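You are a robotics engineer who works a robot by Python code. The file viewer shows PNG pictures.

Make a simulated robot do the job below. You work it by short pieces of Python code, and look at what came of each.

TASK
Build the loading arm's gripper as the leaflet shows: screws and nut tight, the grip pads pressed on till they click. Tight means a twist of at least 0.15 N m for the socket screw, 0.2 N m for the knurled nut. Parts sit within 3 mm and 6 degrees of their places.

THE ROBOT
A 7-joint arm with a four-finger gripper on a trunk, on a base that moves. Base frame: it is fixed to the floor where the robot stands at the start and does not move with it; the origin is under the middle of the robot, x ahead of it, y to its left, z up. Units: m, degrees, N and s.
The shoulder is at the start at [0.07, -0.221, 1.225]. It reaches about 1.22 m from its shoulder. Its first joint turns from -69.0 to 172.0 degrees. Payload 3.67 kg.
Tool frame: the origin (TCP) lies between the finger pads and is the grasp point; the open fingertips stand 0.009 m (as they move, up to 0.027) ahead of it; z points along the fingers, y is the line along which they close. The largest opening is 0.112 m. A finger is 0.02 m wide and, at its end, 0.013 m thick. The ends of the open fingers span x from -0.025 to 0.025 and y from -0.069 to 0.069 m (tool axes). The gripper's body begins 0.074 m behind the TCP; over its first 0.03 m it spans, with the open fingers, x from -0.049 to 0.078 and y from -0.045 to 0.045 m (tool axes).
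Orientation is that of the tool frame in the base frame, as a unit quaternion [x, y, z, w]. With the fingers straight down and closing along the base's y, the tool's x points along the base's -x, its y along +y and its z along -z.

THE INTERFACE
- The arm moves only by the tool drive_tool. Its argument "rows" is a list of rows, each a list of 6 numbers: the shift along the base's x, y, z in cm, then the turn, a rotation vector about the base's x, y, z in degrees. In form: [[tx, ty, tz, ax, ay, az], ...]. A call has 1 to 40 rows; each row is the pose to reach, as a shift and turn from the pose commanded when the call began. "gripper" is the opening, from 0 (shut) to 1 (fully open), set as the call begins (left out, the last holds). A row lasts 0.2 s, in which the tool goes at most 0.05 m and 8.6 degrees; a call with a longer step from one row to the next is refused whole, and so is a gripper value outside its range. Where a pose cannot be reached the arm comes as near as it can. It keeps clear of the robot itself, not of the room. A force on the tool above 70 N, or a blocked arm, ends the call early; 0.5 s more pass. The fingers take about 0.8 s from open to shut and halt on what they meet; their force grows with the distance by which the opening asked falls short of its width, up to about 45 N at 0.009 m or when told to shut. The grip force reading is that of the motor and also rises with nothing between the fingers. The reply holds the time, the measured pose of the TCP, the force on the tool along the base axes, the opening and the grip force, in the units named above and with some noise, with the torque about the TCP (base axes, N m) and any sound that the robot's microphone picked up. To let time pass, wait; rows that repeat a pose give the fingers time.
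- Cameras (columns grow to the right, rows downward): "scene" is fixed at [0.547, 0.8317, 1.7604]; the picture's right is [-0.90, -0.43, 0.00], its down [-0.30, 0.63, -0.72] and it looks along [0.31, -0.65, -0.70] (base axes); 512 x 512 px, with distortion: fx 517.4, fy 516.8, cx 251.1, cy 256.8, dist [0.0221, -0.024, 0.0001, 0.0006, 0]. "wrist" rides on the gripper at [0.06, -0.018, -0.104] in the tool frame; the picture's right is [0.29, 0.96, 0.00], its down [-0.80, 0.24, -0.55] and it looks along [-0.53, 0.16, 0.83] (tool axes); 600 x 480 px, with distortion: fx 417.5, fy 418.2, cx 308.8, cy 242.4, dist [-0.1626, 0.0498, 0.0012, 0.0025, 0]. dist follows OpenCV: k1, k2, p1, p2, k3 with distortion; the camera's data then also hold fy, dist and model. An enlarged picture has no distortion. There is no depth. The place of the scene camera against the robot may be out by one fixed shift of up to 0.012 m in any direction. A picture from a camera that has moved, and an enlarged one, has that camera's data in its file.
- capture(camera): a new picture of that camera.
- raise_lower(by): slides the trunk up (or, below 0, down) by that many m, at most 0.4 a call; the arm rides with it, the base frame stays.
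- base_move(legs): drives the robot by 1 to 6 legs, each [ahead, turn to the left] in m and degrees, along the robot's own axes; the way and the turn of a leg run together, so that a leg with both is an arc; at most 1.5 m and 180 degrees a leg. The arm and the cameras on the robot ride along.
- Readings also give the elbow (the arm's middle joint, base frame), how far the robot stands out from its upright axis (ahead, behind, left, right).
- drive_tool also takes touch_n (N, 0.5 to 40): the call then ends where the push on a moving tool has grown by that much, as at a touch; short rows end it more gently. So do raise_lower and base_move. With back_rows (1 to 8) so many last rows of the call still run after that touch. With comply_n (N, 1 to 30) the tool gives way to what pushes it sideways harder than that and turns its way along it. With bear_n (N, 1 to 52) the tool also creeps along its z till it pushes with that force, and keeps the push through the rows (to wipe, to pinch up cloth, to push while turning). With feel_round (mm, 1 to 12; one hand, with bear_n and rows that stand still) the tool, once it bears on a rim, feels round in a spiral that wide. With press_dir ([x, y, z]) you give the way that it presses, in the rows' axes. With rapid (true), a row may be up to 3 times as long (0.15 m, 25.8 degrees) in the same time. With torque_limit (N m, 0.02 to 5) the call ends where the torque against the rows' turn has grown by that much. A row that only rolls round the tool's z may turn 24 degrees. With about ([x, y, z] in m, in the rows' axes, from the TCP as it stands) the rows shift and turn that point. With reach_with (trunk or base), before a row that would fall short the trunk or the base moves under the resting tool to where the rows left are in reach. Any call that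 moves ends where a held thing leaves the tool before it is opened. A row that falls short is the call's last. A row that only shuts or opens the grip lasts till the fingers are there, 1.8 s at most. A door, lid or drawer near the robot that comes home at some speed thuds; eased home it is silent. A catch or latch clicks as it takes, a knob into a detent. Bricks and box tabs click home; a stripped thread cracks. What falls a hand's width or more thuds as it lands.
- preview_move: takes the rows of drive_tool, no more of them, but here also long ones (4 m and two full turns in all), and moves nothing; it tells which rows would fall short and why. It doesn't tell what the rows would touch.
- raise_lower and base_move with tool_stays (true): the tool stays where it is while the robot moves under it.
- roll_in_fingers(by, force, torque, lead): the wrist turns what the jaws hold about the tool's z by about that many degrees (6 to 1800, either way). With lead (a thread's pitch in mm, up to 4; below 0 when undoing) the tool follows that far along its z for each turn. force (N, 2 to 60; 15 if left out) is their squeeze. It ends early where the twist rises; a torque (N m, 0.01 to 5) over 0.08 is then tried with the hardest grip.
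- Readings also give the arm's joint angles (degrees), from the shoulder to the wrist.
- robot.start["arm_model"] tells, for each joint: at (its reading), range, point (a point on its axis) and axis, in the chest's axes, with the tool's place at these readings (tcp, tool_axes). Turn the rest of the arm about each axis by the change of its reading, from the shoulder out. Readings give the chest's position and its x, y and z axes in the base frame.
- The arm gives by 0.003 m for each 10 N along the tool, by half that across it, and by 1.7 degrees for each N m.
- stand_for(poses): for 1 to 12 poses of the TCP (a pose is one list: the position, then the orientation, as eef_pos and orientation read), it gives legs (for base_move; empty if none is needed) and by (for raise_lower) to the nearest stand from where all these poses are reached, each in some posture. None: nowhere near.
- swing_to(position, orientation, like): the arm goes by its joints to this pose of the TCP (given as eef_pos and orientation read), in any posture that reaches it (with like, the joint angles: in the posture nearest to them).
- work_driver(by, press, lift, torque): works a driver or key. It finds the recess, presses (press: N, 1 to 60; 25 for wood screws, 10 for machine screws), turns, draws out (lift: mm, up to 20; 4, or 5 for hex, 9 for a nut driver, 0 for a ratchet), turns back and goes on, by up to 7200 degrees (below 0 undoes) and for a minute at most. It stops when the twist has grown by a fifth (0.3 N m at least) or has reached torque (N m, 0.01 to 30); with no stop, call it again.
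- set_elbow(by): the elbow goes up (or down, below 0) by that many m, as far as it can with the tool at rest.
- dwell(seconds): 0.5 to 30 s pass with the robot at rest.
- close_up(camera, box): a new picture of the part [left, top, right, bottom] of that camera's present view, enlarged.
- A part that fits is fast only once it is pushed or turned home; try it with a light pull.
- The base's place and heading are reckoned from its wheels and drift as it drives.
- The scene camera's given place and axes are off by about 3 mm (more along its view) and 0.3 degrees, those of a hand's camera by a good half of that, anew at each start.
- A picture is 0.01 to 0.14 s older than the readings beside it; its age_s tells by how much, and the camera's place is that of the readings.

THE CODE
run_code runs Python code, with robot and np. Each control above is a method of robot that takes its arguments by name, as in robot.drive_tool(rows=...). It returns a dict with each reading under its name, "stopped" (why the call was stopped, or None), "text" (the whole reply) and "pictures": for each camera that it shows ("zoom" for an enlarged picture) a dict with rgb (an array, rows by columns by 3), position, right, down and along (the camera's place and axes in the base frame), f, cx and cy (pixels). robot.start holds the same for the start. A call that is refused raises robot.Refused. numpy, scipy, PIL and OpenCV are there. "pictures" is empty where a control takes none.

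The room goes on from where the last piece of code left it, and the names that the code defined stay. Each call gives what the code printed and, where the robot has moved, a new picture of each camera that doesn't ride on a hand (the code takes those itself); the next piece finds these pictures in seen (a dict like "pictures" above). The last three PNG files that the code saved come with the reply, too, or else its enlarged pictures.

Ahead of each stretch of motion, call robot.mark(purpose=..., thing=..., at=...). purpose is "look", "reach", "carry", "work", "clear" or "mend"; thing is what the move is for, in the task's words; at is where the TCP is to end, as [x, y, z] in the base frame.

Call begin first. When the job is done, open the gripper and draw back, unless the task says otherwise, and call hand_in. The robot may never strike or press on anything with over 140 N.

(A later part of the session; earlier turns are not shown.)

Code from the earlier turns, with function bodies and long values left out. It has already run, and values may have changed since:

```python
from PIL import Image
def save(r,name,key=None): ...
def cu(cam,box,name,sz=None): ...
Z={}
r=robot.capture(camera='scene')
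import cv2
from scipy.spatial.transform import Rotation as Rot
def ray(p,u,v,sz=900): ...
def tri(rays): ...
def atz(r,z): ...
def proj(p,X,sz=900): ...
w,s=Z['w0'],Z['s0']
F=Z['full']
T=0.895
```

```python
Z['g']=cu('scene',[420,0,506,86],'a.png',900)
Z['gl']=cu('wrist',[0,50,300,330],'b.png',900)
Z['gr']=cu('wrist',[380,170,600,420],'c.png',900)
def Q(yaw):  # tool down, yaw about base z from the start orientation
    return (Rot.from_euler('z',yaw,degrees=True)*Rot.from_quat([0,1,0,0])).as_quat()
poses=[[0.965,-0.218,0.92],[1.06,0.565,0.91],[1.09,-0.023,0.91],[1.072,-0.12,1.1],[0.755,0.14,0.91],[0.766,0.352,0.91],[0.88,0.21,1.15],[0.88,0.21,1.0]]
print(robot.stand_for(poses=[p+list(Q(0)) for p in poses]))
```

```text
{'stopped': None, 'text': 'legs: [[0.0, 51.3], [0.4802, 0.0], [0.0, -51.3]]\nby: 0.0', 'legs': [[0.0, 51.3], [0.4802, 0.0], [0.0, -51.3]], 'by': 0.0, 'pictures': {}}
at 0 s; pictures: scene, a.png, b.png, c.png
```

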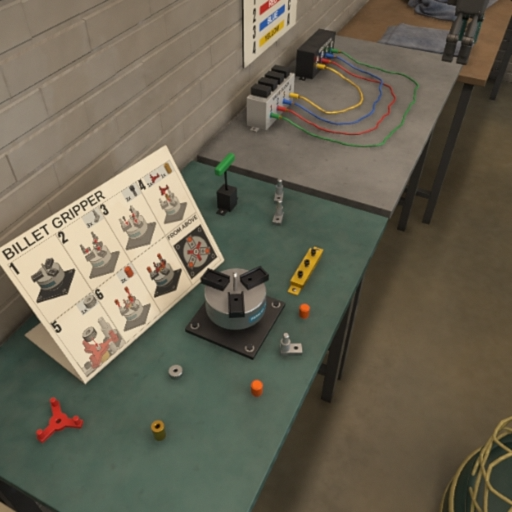

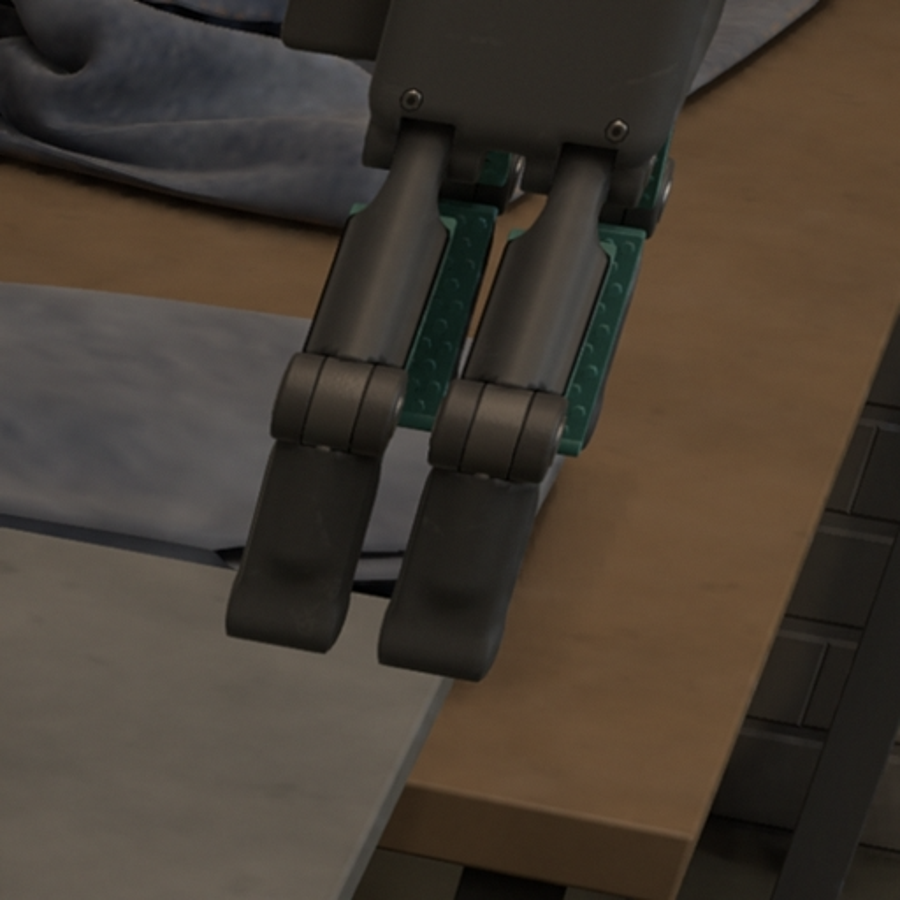

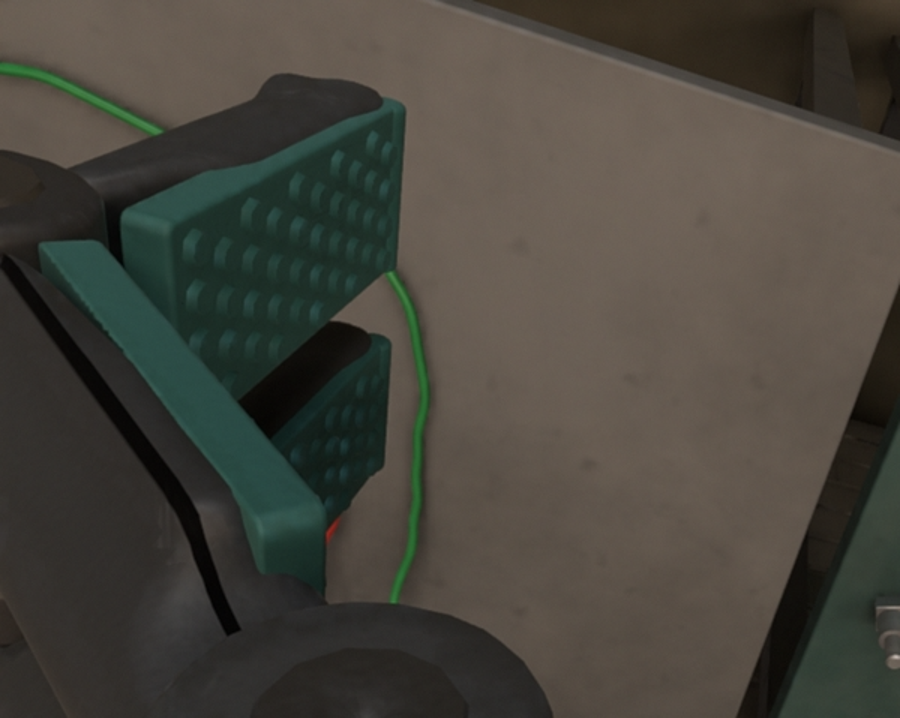

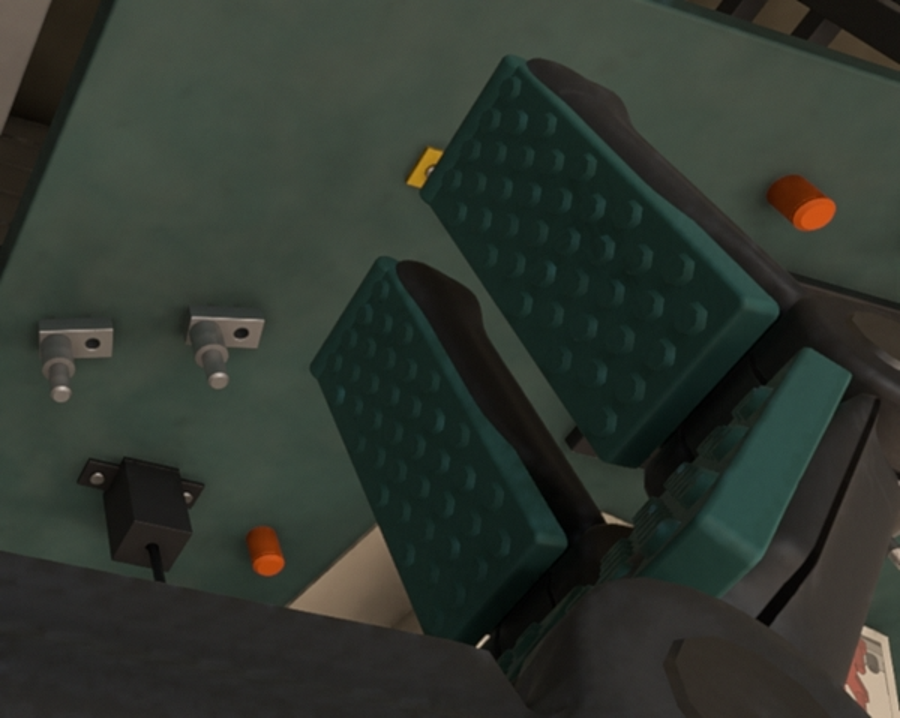

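```python
S=robot.start
def pose(r): return np.array(r['eef_pos']),Rot.from_quat(r['orientation']).as_matrix()
P0,R0=pose(S)
def totool(r,P,R): return R.T@(r[0]-P),R.T@r[1]
def aty(r,y): return r[0]+r[1]*(y-r[0][1])/r[1][1]
print('cam in tool',R0.T@(w['position']-P0), R0.T@w['right'],R0.T@w['down'],R0.T@w['along'])
for uv in [(506,57),(421,194),(750,312),(612,462),(380,258),(310,368),(540,545),(455,640)]:
    print(aty(totool(ray(Z['gr'],*uv),P0,R0),0.056))
for uv in [(404,103),(395,268),(168,228),(390,340),(383,468)]:
    print(aty(totool(ray(Z['gl'],*uv),P0,R0),-0.056))
AM=S['arm_model']
q0=np.array(AM['at']);pts=np.array(AM['point']);axs=np.array(AM['axis']);axs/=np.linalg.norm(axs,axis=1)[:,None];rng=np.array(AM['range'])
def fk(q):
    R=np.eye(3);t=np.zeros(3);J=[]
    for i in range(7):
        p=R@pts[i]+t;a=R@axs[i];J.append((p,a))
        Ri=Rot.from_rotvec(a*np.radians(q[i]-q0[i])).as_matrix()
        R=Ri@R;t=Ri@(t-p)+p
    return R@np.array(AM['tcp'])+t,R@np.array(AM['tool_axes']).T,J
def ik(P,R,q):
    q=np.array(q,float)
    for it in range(200):
        p,r,J=fk(q)
        e=np.r_[P-p,0.3*Rot.from_matrix(R@r.T).as_rotvec()]
        if np.linalg.norm(e)<2e-4:break
        Jm=np.array([np.r_[np.cross(a,p-o),0.3*a] for o,a in J]).T
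        n=np.linalg.norm(e); e=e*min(1,0.03/n)
        dq=Jm.T@np.linalg.solve(Jm@Jm.T+1e-4*np.eye(6),e)
        q=np.clip(q+np.degrees(dq),rng[:,0],rng[:,1])
    return q,np.linalg.norm(P-p),J[3][0]
def RY(y): return Rot.from_quat(Q(y)).as_matrix()
for base in [(0.3,0.375),(0.25,0.45),(0.3,0.5)]:
    print(base)
    for p in poses:
        q,e,el=ik(np.array(p)-np.array([*base,1.2234]),RY(0),q0); print(p,q.round(0),round(e,4),el)
```

```text
cam in tool [ 0.0627 -0.0207 -0.1037] [ 0.2883  0.9575 -0.0038] [-0.7978  0.2381 -0.554 ] [-0.5295  0.1628  0.8325]
[0.0271 0.056  0.0119]
[0.0075 0.056  0.0116]
[ 0.0274  0.056  -0.0352]
[ 0.0092  0.056  -0.0349]
[-0.003   0.056   0.0117]
[-0.0232  0.056   0.0119]
[-0.0024  0.056  -0.0351]
[-0.0178  0.056  -0.0351]
[ 0.0299 -0.056   0.0047]
[ 0.0107 -0.056   0.005 ]
[ 0.0308 -0.056  -0.0403]
[ 0.0012 -0.056   0.0048]
[-0.0182 -0.056   0.0051]
(0.3, 0.375)
[0.965, -0.218, 0.92] [135.  23. -23.  99.   3. -31. -34.] 0.0001 [ 0.4307 -0.4367  0.3085]
[1.06, 0.565, 0.91] [125. -23.  21.  81.  -7. -41.  35.] 0.0002 [ 0.477  -0.006   0.2446]
[1.09, -0.023, 0.91] [127.   7. -13.  92.  11. -35. -22.] 0.0 [ 0.5043 -0.2895  0.28  ]
[1.072, -0.12, 1.1] [141.  10. -20.  90.   6. -51. -26.] 0.0 [ 0.4162 -0.3265  0.3752]
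[0.755, 0.14, 0.91] [142.   1.  -2. 142.  18.  -0. -20.] 0.0 [ 0.4179 -0.2336  0.388 ]
[0.766, 0.352, 0.91] [145. -20.  20. 135.  34.  -7.  -6.] 0.0 [ 0.3732 -0.0334  0.3803]
[0.88, 0.21, 1.15] [165. -14.  -1. 124.  20. -42. -13.] 0.0 [ 0.2365 -0.1003  0.4791]
[0.88, 0.21, 1.0] [150. -11.   1. 127.  22. -24. -14.] 0.0 [ 0.3583 -0.1245  0.4235]
(0.25, 0.45)
[0.965, -0.218, 0.92] [129.  27. -22.  85.   2. -40. -36.] 0.0 [ 0.4433 -0.4717  0.2637]
[1.06, 0.565, 0.91] [124. -23.  10.  79.   6. -42.  21.] 0.0002 [ 0.4836 -0.0118  0.2384]
[1.09, -0.023, 0.91] [122.  12. -14.  80.   9. -42. -24.] 0.0 [ 0.519  -0.3346  0.2391]
[1.072, -0.12, 1.1] [135.  16. -21.  76.   5. -57. -28.] 0.0 [ 0.4468 -0.3731  0.3266]
[0.755, 0.14, 0.91] [141.   6. -10. 135.  13.  -6. -24.] 0.0 [ 0.4206 -0.2812  0.3811]
[0.766, 0.352, 0.91] [142. -13.  10. 132.  28.  -9. -11.] 0.0 [ 0.407  -0.0941  0.3769]
[0.88, 0.21, 1.15] [160.  -8.  -8. 118.  16. -44. -16.] 0.0001 [ 0.2837 -0.1503  0.4703]
[0.88, 0.21, 1.0] [146.  -5.  -6. 121.  17. -27. -17.] 0.0 [ 0.389  -0.1766  0.4099]
(0.3, 0.5)
[0.965, -0.218, 0.92] [133.  32. -25.  86.  -1. -39. -39.] 0.0 [ 0.411  -0.5088  0.2695]
[1.06, 0.565, 0.91] [130. -23.   9.  91.  13. -36.  13.] 0.0002 [ 0.4598 -0.0128  0.2763]
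[1.09, -0.023, 0.91] [125.  16. -16.  85.   7. -39. -28.] 0.0 [ 0.4963 -0.3728  0.2587]
[1.072, -0.12, 1.1] [138.  19. -24.  80.   3. -55. -32.] 0.0002 [ 0.4175 -0.4046  0.3425]
[0.755, 0.14, 0.91] [143.  12. -16. 139.   8.  -3. -28.] 0.0 [ 0.4008 -0.3371  0.3858]
[0.766, 0.352, 0.91] [142.  -7.   8. 140.  25.  -2. -14.] 0.0 [ 0.4126 -0.1504  0.3865]
[0.88, 0.21, 1.15] [163.  -5. -12. 124.  13. -41. -20.] 0.0 [ 0.2547 -0.1818  0.486 ]
[0.88, 0.21, 1.0] [149.  -1.  -9. 127.  14. -23. -21.] 0.0001 [ 0.3707 -0.2197  0.4259]
at 0 s; pictures: none, as the robot has not moved
```

```python
for i in range(3):
    r=robot.capture(camera='wrist'); print(r['text'], {k:v for k,v in r['pictures']['wrist'].items() if k!='rgb'})
print(robot.preview_move(rows=[[0,0,0,0,0,0]]))
print([m for m in dir(robot) if not m.startswith('_')])
```

```text
taken {'position': array([ 0.5719, -0.39  ,  1.3947]), 'right': array([-0.2883,  0.9575,  0.0019]), 'down': array([0.7978, 0.2392, 0.5535]), 'along': array([ 0.5295,  0.1611, -0.8328]), 'f': 417.5, 'cx': 308.8, 'cy': 242.4, 'fy': 418.2, 'dist': array([-0.1626,  0.0498,  0.0012,  0.0025,  0.    ]), 'model': 'radial', 'age_s': 0.035}
taken {'position': array([ 0.5719, -0.39  ,  1.3947]), 'right': array([-0.2883,  0.9575,  0.0019]), 'down': array([0.7978, 0.2392, 0.5535]), 'along': array([ 0.5295,  0.1611, -0.8328]), 'f': 417.5, 'cx': 308.8, 'cy': 242.4, 'fy': 418.2, 'dist': array([-0.1626,  0.0498,  0.0012,  0.0025,  0.    ]), 'model': 'radial', 'age_s': 0.035}
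taken {'position': array([ 0.5719, -0.39  ,  1.3947]), 'right': array([-0.2883,  0.9575,  0.0019]), 'down': array([0.7978, 0.2392, 0.5535]), 'along': array([ 0.5295,  0.1611, -0.8328]), 'f': 417.5, 'cx': 308.8, 'cy': 242.4, 'fy': 418.2, 'dist': array([-0.1626,  0.0498,  0.0012,  0.0025,  0.    ]), 'model': 'radial', 'age_s': 0.035}
{'stopped': None, 'text': 'every row is in reach', 'every row is in reach': '', 'pictures': {}}
['Refused', 'start']
at 0 s; pictures: scene
```

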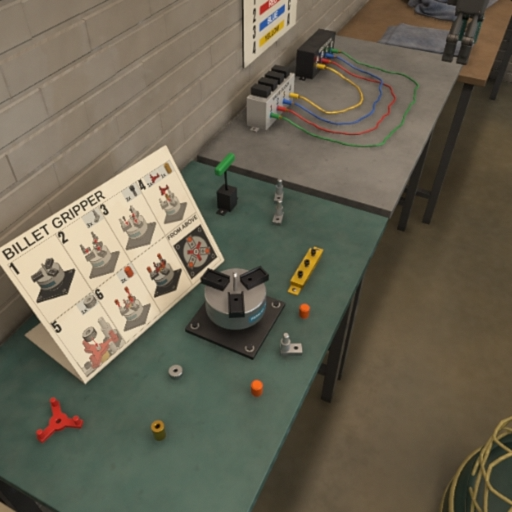

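```python
Rh=Rot.from_euler('z',20,degrees=True).as_matrix()
ok=True
for p in poses:
    q,e,el=ik(Rh.T@(np.array(p)-np.array([0.19,0.35,1.2234])),Rh.T@RY(0),q0); print(p,q.round(0),round(e,4)); ok&=e<1e-3
def show(r):
    print('t',r.get('t'),'stop',r['stopped'],'pos',r.get('eef_pos'),'rot',(Rot.from_quat(r['orientation'])*Rot.from_quat([0,1,0,0]).inv()).as_euler('zyx',degrees=True).round(2),'F',r.get('force'),'M',r.get('wrist_torque'),'open',r.get('opening'),'gf',r.get('grip_force'),'q',r.get('joint angles'))
    std=('t','eef_pos','orientation','force','wrist_torque','opening','grip_force','joint angles','elbow','trunk travel left (down, up)','robot x, y, heading','stands out','chest position','chest axes')
    for l in r['text'].split('\n'):
        if l.split(':')[0] not in std: print('   >',l)
if ok:
    robot.mark(purpose='reach',thing='the gripper body and its parts on the bench',at=[0.913,0.22,1.291])
    L=robot.base_move(legs=[[0,61.5],[0.398,0],[0,-41.5]]); print(L['text'])
    r=robot.capture(camera='wrist'); W1=r['pictures']['wrist']; Image.fromarray(W1['rgb']).resize((1200,960),Image.BICUBIC).save('a.png')
    print({k:v for k,v in W1.items() if k!='rgb'})
```

```text
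[0.965, -0.218, 0.92] [140.  38. -38.  92.   2. -35. -33.] 0.0001
[1.06, 0.565, 0.91] [119. -18. -11.  75.  26. -47.  13.] 0.0
[1.09, -0.023, 0.91] [127.  24. -25.  85.  10. -39. -21.] 0.0002
[1.072, -0.12, 1.1] [143.  25. -35.  83.   5. -54. -24.] 0.0001
[0.755, 0.14, 0.91] [143.  13. -19. 137.  16.  -4. -19.] 0.0
[0.766, 0.352, 0.91] [140.  -7.  -0. 131.  30. -10.  -6.] 0.0
[0.88, 0.21, 1.15] [159.  -4. -21. 119.  16. -43. -10.] 0.0
[0.88, 0.21, 1.0] [146.   2. -17. 122.  19. -26. -12.] 0.0001
t: 7.3
eef_pos: [0.9198, 0.2246, 1.2905]
orientation: [-0.175, 0.985, 0.0, 0.0]
force: [0.1, -0.6, 0.2]
wrist_torque: [-0.01, -0.04, -0.02]
opening: 0.1123
grip_force: 0.1
joint angles: [166.0, -2.1, -18.9, 107.6, 7.5, -59.9, -21.7]
elbow: [0.4831, 0.2325, 1.7222]
trunk travel left (down, up): [-0.673, 0.167]
robot x, y, heading: [0.1959, 0.3566, 20.2]
stands out: [0.699, 0.28, 0.3, 0.448]
chest position: [0.1961, 0.3539, 1.225]
chest axes: [[0.9385, 0.3454, -0.0004], [-0.3454, 0.9385, 0.0], [0.0004, 0.0002, 1.0]]
{'position': array([0.869 , 0.1873, 1.3957]), 'right': array([-0.6003,  0.7998,  0.0005]), 'down': array([0.6664, 0.4998, 0.5533]), 'along': array([ 0.4423,  0.3325, -0.8329]), 'f': 417.5, 'cx': 308.8, 'cy': 242.4, 'fy': 418.2, 'dist': array([-0.1626,  0.0498,  0.0012,  0.0025,  0.    ]), 'model': 'radial', 'age_s': 0.03}
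at 7 s; pictures: scene, a.png
```

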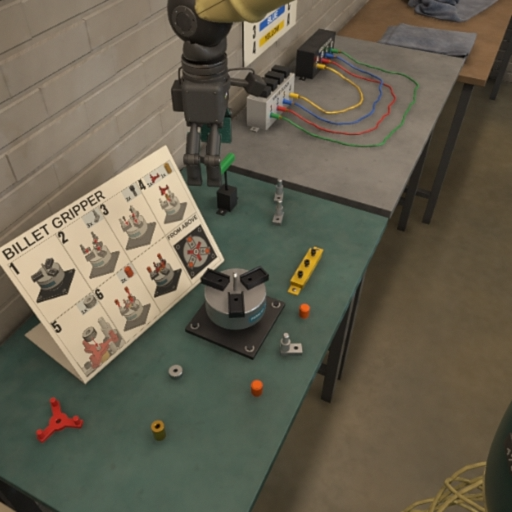

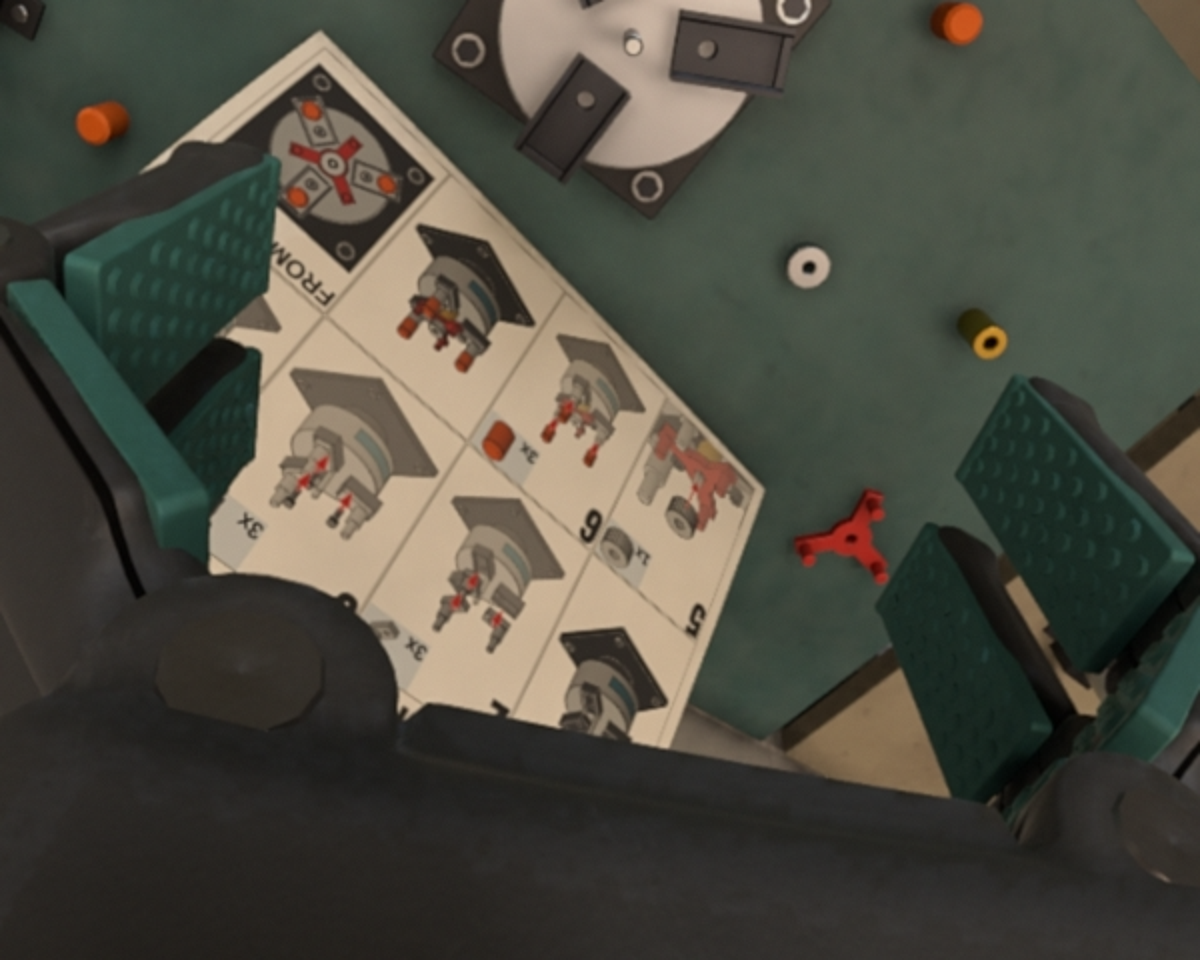

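```python
LOG=[(S,w),(L,W1)]
Z['w1b']=cu('wrist',[245,0,405,128],'a.png',1200)
Z['w1n']=cu('wrist',[385,100,515,204],'b.png',900)
Z['w1s']=cu('wrist',[370,225,470,305],'c.png',900)
```

```text
at 7 s; pictures: a.png, b.png, c.png
```

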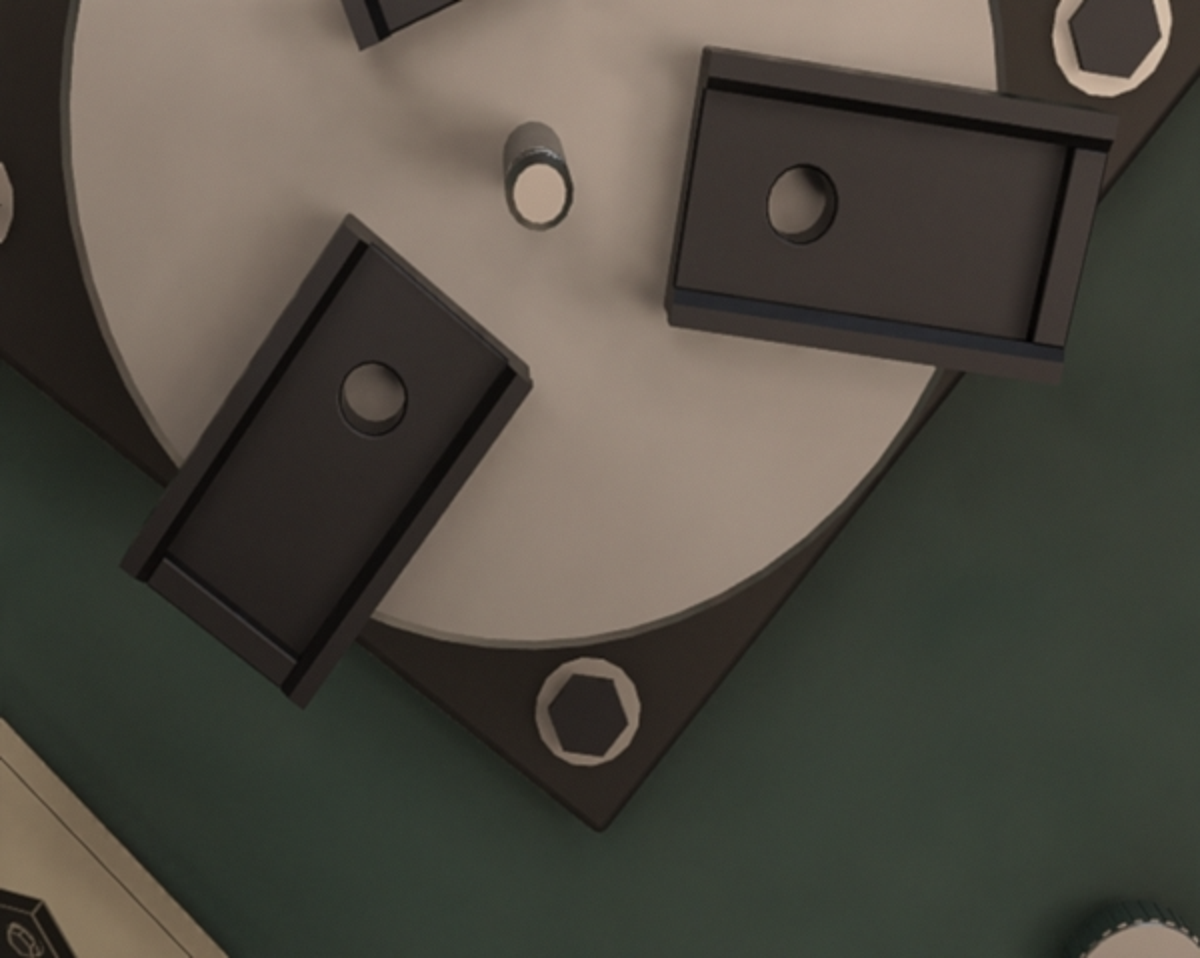

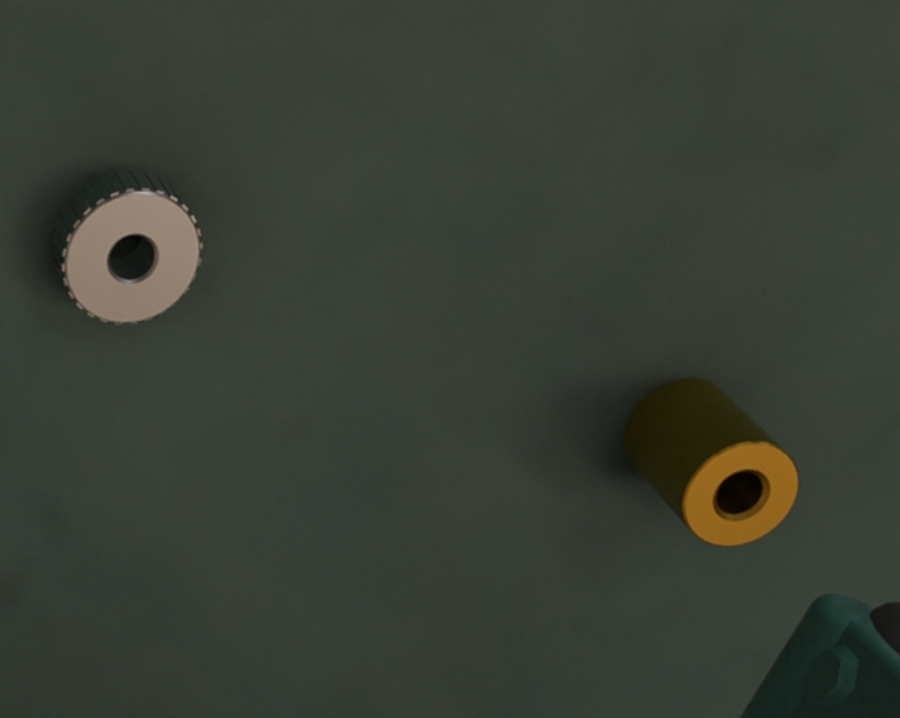

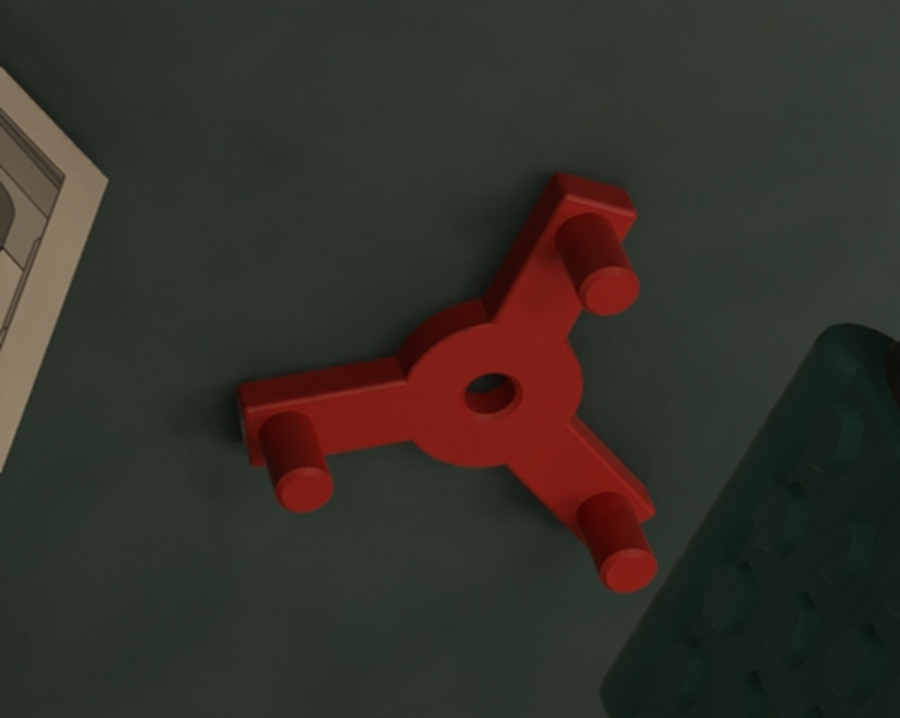

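```python
Z['w1p3']=cu('wrist',[0,0,180,144],'a.png',900)
Z['w1p1']=cu('wrist',[430,0,530,80],'b.png',900)
Z['s1g']=cu('scene',[150,40,300,190],'c.png',900)
```

```text
at 7 s; pictures: a.png, b.png, c.png
```

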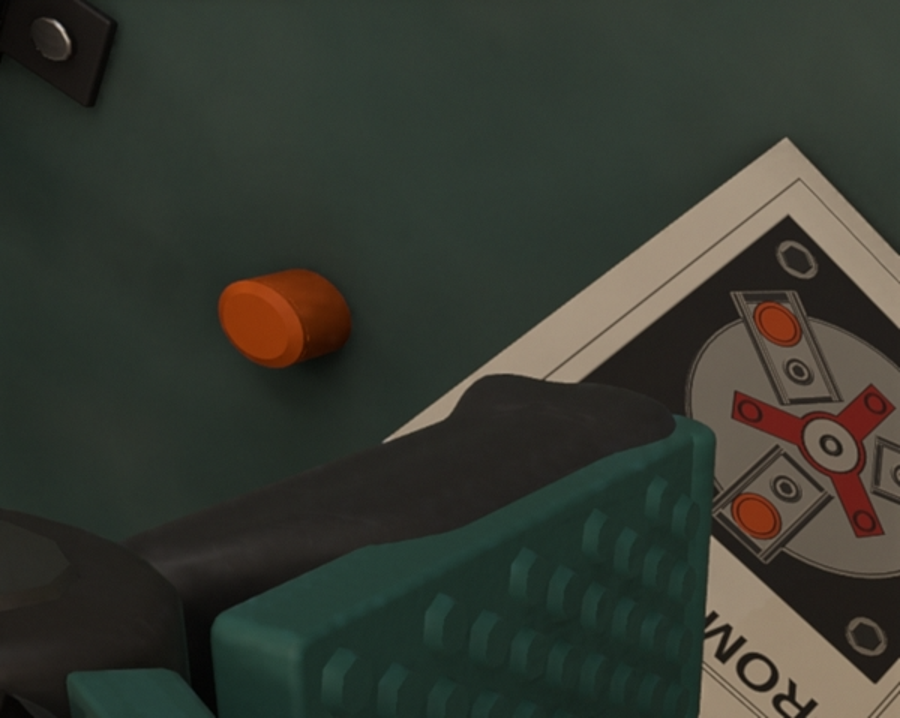

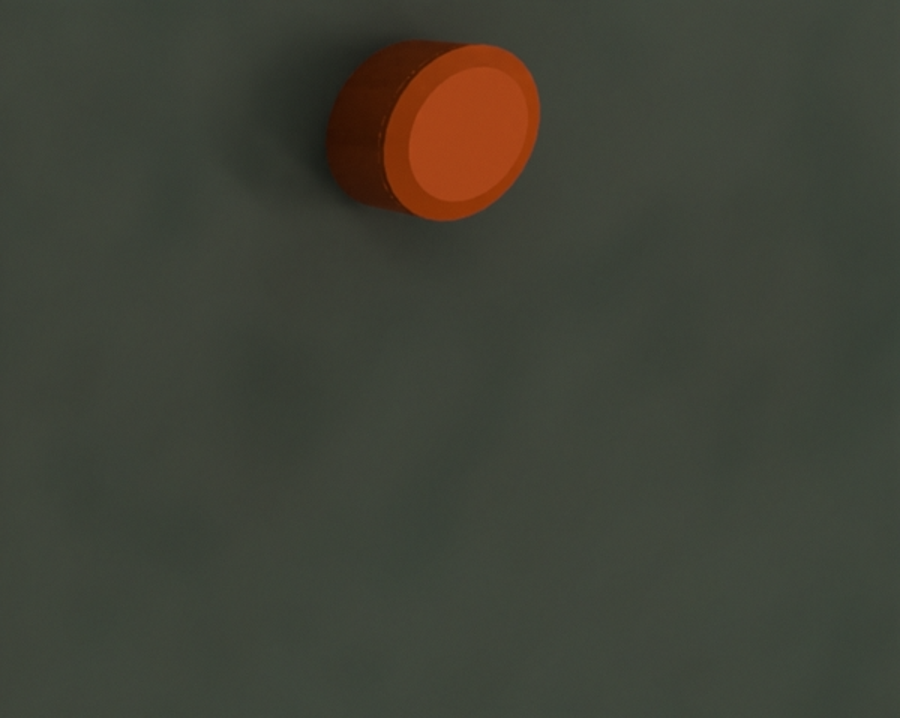

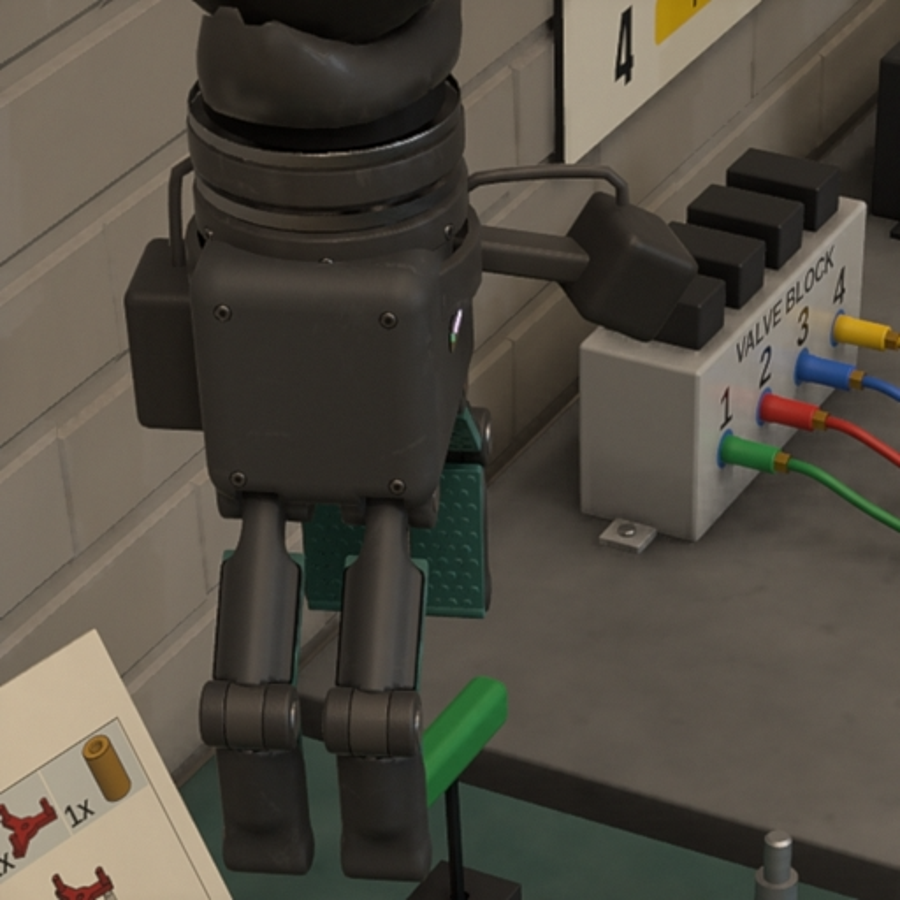

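```python
from scipy import ndimage as ndi
from scipy.optimize import least_squares
from PIL import ImageDraw
def samp(img,uv): return np.stack([ndi.map_coordinates(img[...,c],[uv[...,1],uv[...,0]],order=1,mode='nearest') for c in range(3)],-1)
def fitc(p,c,r,arc=(0,360),win=3.0,fixr=False,it=4):
    img=ndi.gaussian_filter(p['rgb'].astype(float),(0.7,0.7,0)); c=np.array(c,float)
    th=np.radians(np.linspace(arc[0],arc[1],72,endpoint=False)); e=np.c_[np.cos(th),np.sin(th),0*th]
    for k in range(it):
        uv=proj(p,c+r*e,None); t=proj(p,c+r*(e+1e-3*np.c_[-e[:,1],e[:,0],0*th]),None)-uv
        n=np.c_[t[:,1],-t[:,0]];n/=np.linalg.norm(n,axis=1)[:,None]
        ww=win if k<2 else min(win,1.5)
        s=np.arange(-ww,ww+.01,.1); U=uv[:,None]+s[None,:,None]*n[:,None]
        g=np.linalg.norm(samp(img,U+.5*n[:,None])-samp(img,U-.5*n[:,None]),axis=-1)
        g=ndi.gaussian_filter1d(g,3,axis=1)
        j=g.argmax(1); gm=g.max(1); ok=(j>0)&(j<len(s)-1)&(gm>0.3*np.median(gm))
        if ok.sum()<8: return c,r,9
        X=np.array([atz(ray(p,*U[i,j[i]],None),c[2])[:2] for i in np.where(ok)[0]])
        f=lambda a:(np.linalg.norm(X-a[:2],axis=1)-(r if fixr else a[2]))*1000
        o=least_squares(f,[c[0],c[1],r],loss='cauchy',f_scale=0.08,x_scale=1e-3); c[:2]=o.x[:2]
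        if not fixr: r=o.x[2]
    return c,r,float(np.median(abs(o.fun)))
def circ(c,r,n=60):
    th=np.linspace(0,2*np.pi,n); return np.array(c)+r*np.c_[np.cos(th),np.sin(th),0*th]
def draw(p,curves,name,sz=1000,gain=1.0):
    im=Image.fromarray((255*(p['rgb']/255.)**(1/gain)).astype(np.uint8)); im=im.resize((sz,int(round(sz*im.height/im.width))),Image.BICUBIC); d=ImageDraw.Draw(im)
    for c in curves:
        uv=proj(p,c,sz)
        if len(uv)==1: u,v=uv[0]; d.line([u-6,v,u+6,v],fill=(0,255,255)); d.line([u,v-6,u,v+6],fill=(0,255,255))
        else: d.line([tuple(x) for x in uv],fill=(255,255,0))
    im.save(name)
B=Z['body'];wb=Z['w1b']
items=[('stud',B,(497,207,1024),wb,(539,193,1200),.003),('h0',B,(321,301,1024),wb,(373,398,1200),.004),('h120',B,(511,526,1024),wb,(801,203,1200),.004),
('nut',Z['sl'],(505,154,900),Z['w1n'],(133,258,900),.0115),('sleeve',Z['sl'],(325,709,900),Z['w1n'],(741,494,900),.01),('star',Z['star'],(405,432,900),Z['w1s'],(493,397,900),.005),
('sp1',Z['star'],(346,207,900),Z['w1s'],(305,492,900),.0045),('sp2',Z['star'],(587,402,900),Z['w1s'],(610,292,900),.0045),('sp3',Z['star'],(205,546,900),Z['w1s'],(630,572,900),.0045),
('pad1',Z['j3'],(268,692,900),Z['w1p1'],(468,134,900),.0075)]
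for n,p1,a,p2,b,r in items:
    X,e=tri([ray(p1,*a),ray(p2,*b)])
    f1=fitc(p1,atz(ray(p1,*a),X[2]),r);f2=fitc(p2,atz(ray(p2,*b),X[2]),r)
    print(n,X,e[0],f1[0]-f2[0],round(f1[1]*2000,2),round(f2[1]*2000,2),round(f1[2],2),round(f2[2],2))
print('rivet',tri([ray(Z['s0'],192,637),ray(Z['w1p3'],50,39)]))
print('pad3',tri([ray(w,691,661),ray(Z['w1p3'],255,324)]))
```

```text
stud [0.8862 0.209  1.0317] 3.74 [-0.0067 -0.0022  0.    ] 7.36 5.96 0.18 0.02
h0 [0.9206 0.2087 0.9933] 3.26 [-0.0064 -0.0019  0.    ] 8.52 8.73 0.05 0.04
h120 [0.8695 0.2389 0.991 ] 3.75 [-0.007 -0.003  0.   ] 8.76 8.86 0.06 0.04
nut [0.9298 0.3821 0.8996] 2.97 [-0.0062 -0.0013  0.    ] 26.17 25.0 0.06 0.04
sleeve [0.8907 0.5022 0.9166] 3.03 [-0.0059 -0.0022  0.    ] 21.52 21.24 0.04 0.04
star [1.0672 0.5609 0.8918] 1.73 [-0.0045 -0.0004  0.    ] 9.14 10.78 0.03 0.04
sp1 [1.0945 0.5374 0.9089] 1.5 [-0.0035  0.0004  0.    ] 10.06 9.95 0.03 0.05
sp2 [1.0336 0.5484 0.9081] 1.85 [-0.0044 -0.0002  0.    ] 10.06 9.97 0.03 0.03
sp3 [1.0738 0.5963 0.9077] 1.65 [-0.0039  0.      0.    ] 10.07 9.99 0.05 0.03
pad1 [0.772  0.3492 0.9106] 4.36 [-0.0081 -0.0045  0.    ] 17.4 15.86 0.11 0.01
rivet (array([ 1.0708, -0.0744,  0.9155]), [np.float64(2.57), np.float64(2.57)])
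pad3 (array([ 1.1063, -0.0158,  0.9113]), [np.float64(3.97), np.float64(3.97)])
at 7 s; pictures: none, as the robot has not moved
```

```python
from scipy.spatial.transform import Slerp
RD=Rot.from_quat([0,1,0,0])
def yawof(R): return (Rot.from_matrix(R)*RD.inv()).as_euler('zyx',degrees=True)[0]
CMD={'P':np.array(L['eef_pos']),'R':pose(L)[1]}
def path(wps,v=0.04,wv=7.5,blend=0.03,minrows=2):
    """wps: [(pos,yaw or R)], smooth corners, eased speed; returns list of (P,R)"""
    Ps=[CMD['P']];Rs=[CMD['R']]
    dense=[];y=yawof(CMD['R']);ys=[y]
    for P,o in wps:
        Ps.append(np.array(P,float))
        if o is None: ys.append(ys[-1]);Rs.append(Rs[-1])
        elif np.ndim(o)==0: ys.append(float(o));Rs.append(RY(o))
        else: yy=yawof(o);ys.append(ys[-1]+(yy-ys[-1]+180)%360-180);Rs.append(o)
    tl=[Rot.from_matrix(R@RY(y).T).as_rotvec(degrees=True) for R,y in zip(Rs,ys)]
    V=np.array([np.r_[P,y,t] for P,y,t in zip(Ps,ys,tl)])
    cost=lambda d:np.maximum(np.linalg.norm(d[:,:3],axis=1)/v,np.linalg.norm(d[:,3:],axis=1)/wv)
    pts_=[V[0]]
    for i in range(1,len(V)-1):
        a,b=V[i-1]-V[i],V[i+1]-V[i]
        A=V[i]+a*min(.45,blend/max(np.linalg.norm(a[:3]),1e-6));Bb=V[i]+b*min(.45,blend/max(np.linalg.norm(b[:3]),1e-6))
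        for t in np.linspace(0,1,12): pts_.append((1-t)**2*A+2*t*(1-t)*V[i]+t*t*Bb)
    pts_.append(V[-1]);D=np.array(pts_);s=np.r_[0,np.cumsum(cost(np.diff(D,axis=0))+1e-9)]
    n=max(minrows,int(np.ceil(s[-1]+1.2)))
    wt=np.minimum(1,np.minimum(np.arange(n)+1,n-np.arange(n))/2.3)
    while s[-1]*wt.max()/wt.sum()>1.0: n+=1;wt=np.minimum(1,np.minimum(np.arange(n)+1,n-np.arange(n))/2.3)
    u=np.cumsum(wt)/wt.sum()*s[-1]
    O=np.array([np.interp(u,s,D[:,k]) for k in range(7)]).T
    return [(o[:3],Rot.from_rotvec(o[4:],degrees=True).as_matrix()@RY(o[3])) for o in O]
def torows(ps):
    return [[round(float(x),4) for x in np.r_[(P-CMD['P'])*100,Rot.from_matrix(R@CMD['R'].T).as_rotvec(degrees=True)]] for P,R in ps]
def wcap():
    return robot.capture(camera='wrist')['pictures']['wrist']
def run(ps,quiet=False,**kw):
    global L
    L=robot.drive_tool(rows=torows(ps),**kw)
    CMD['P'],CMD['R']=ps[-1][0].copy(),ps[-1][1].copy()
    W=wcap();LOG.append((L,{k:v for k,v in W.items() if k!='rgb'},dict(CMD)))
    if not quiet: show(L); print('   cmd',CMD['P'],'meas-cmd',(np.array(L['eef_pos'])-CMD['P'])*1000,'cam in cmd tool',CMD['R'].T@(W['position']-CMD['P'])*1000)
    return W
def go(wps,v=0.04,wv=7.5,blend=0.03,hold=0,minrows=2,**kw):
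    ps=path(wps,v,wv,blend,minrows); return run(ps+[ps[-1]]*hold,**kw)
def sv(W,name='a.png'): Image.fromarray(W['rgb']).resize((1200,960),Image.BICUBIC).save(name)
robot.mark(purpose='reach',thing='first gripper finger (jaw with post)',at=[0.76,0.243,0.93])
W2=go([([0.785,0.235,1.12],26)],gripper=0.4); sv(W2)
```

```text
t 9.1 stop None pos [0.7841, 0.2335, 1.1221] rot [25.77 -0.25 -0.06] F [0.1, 1.7, 1.0] M [0.03, -0.03, -0.02] open 0.0447 gf 0.0 q [166.3, -1.1, -13.8, 133.4, 7.7, -33.5, -25.1]
   > joints allow a turn about the tool's z of: [60.0, -220.0]
   cmd [0.785 0.235 1.12 ] meas-cmd [-0.9 -1.5  2.1] cam in cmd tool [  62.2046  -18.7265 -104.8   ]
at 9 s; pictures: scene, a.png
```

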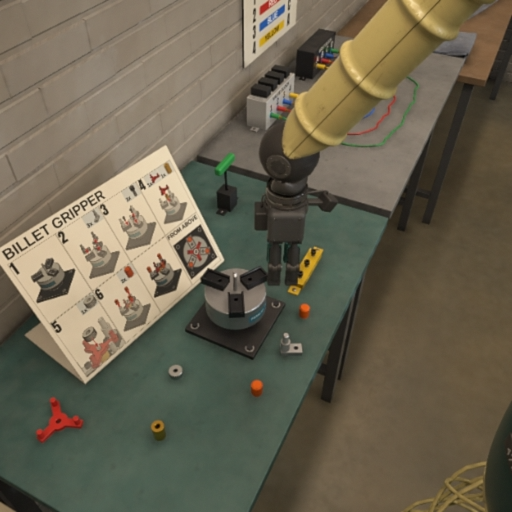

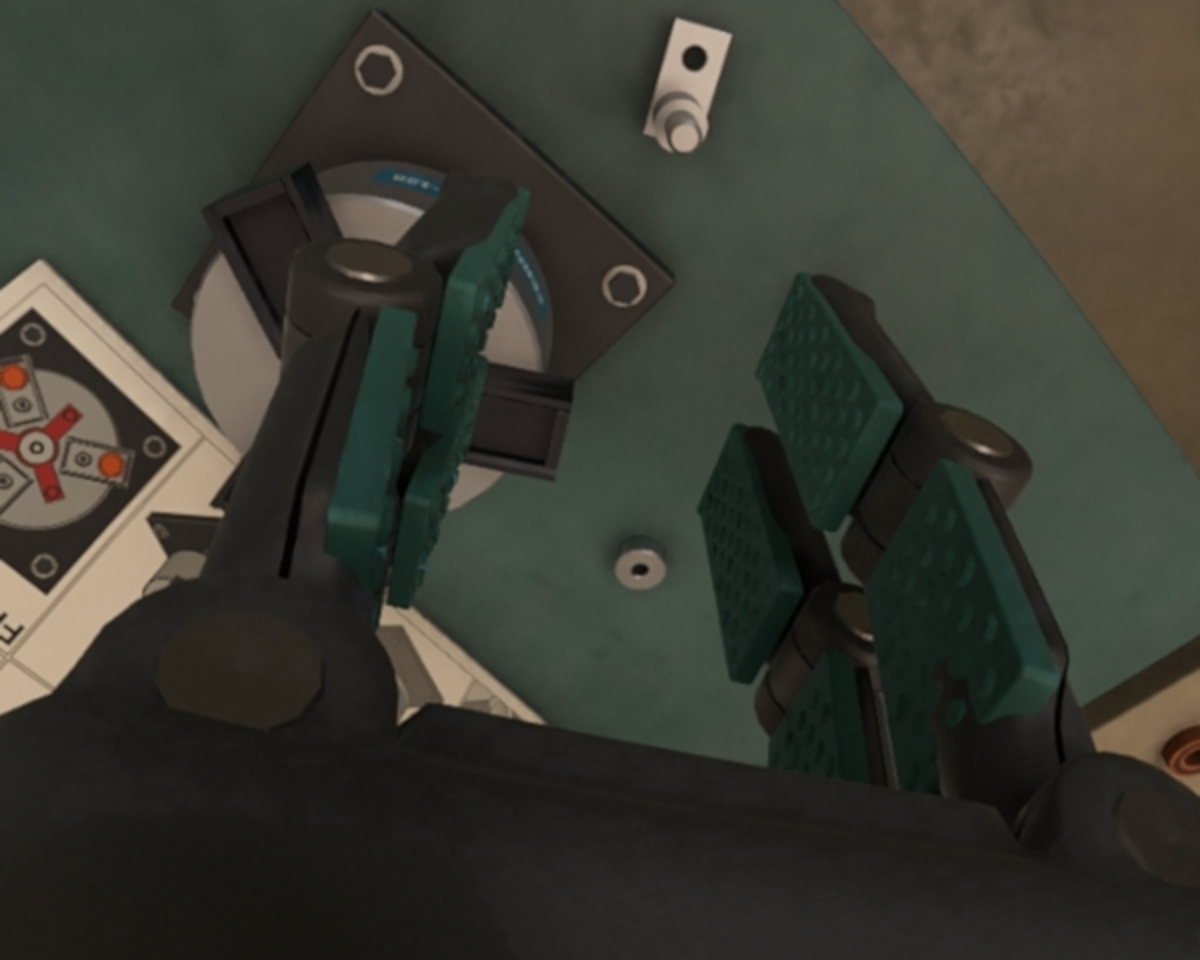

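```python
Z['w2j']=cu('wrist',[290,0,400,88],'a.png',900)
Z['w2p']=cu('wrist',[150,0,360,168],'b.png',1200)
Z['w2n']=cu('wrist',[220,170,400,314],'c.png',1200)
for P,y in [([0.855,0.257,1.05],120),([0.855,0.16,1.05],-120),([0.965,-0.217,0.94],-72)]:
    ps=path([(P,y)]); print(y,robot.preview_move(rows=torows(ps))['text'])
```

```text
120 every row is in reach
-120 every row is in reach
-72 every row is in reach
at 9 s; pictures: scene, a.png, b.png, c.png
```

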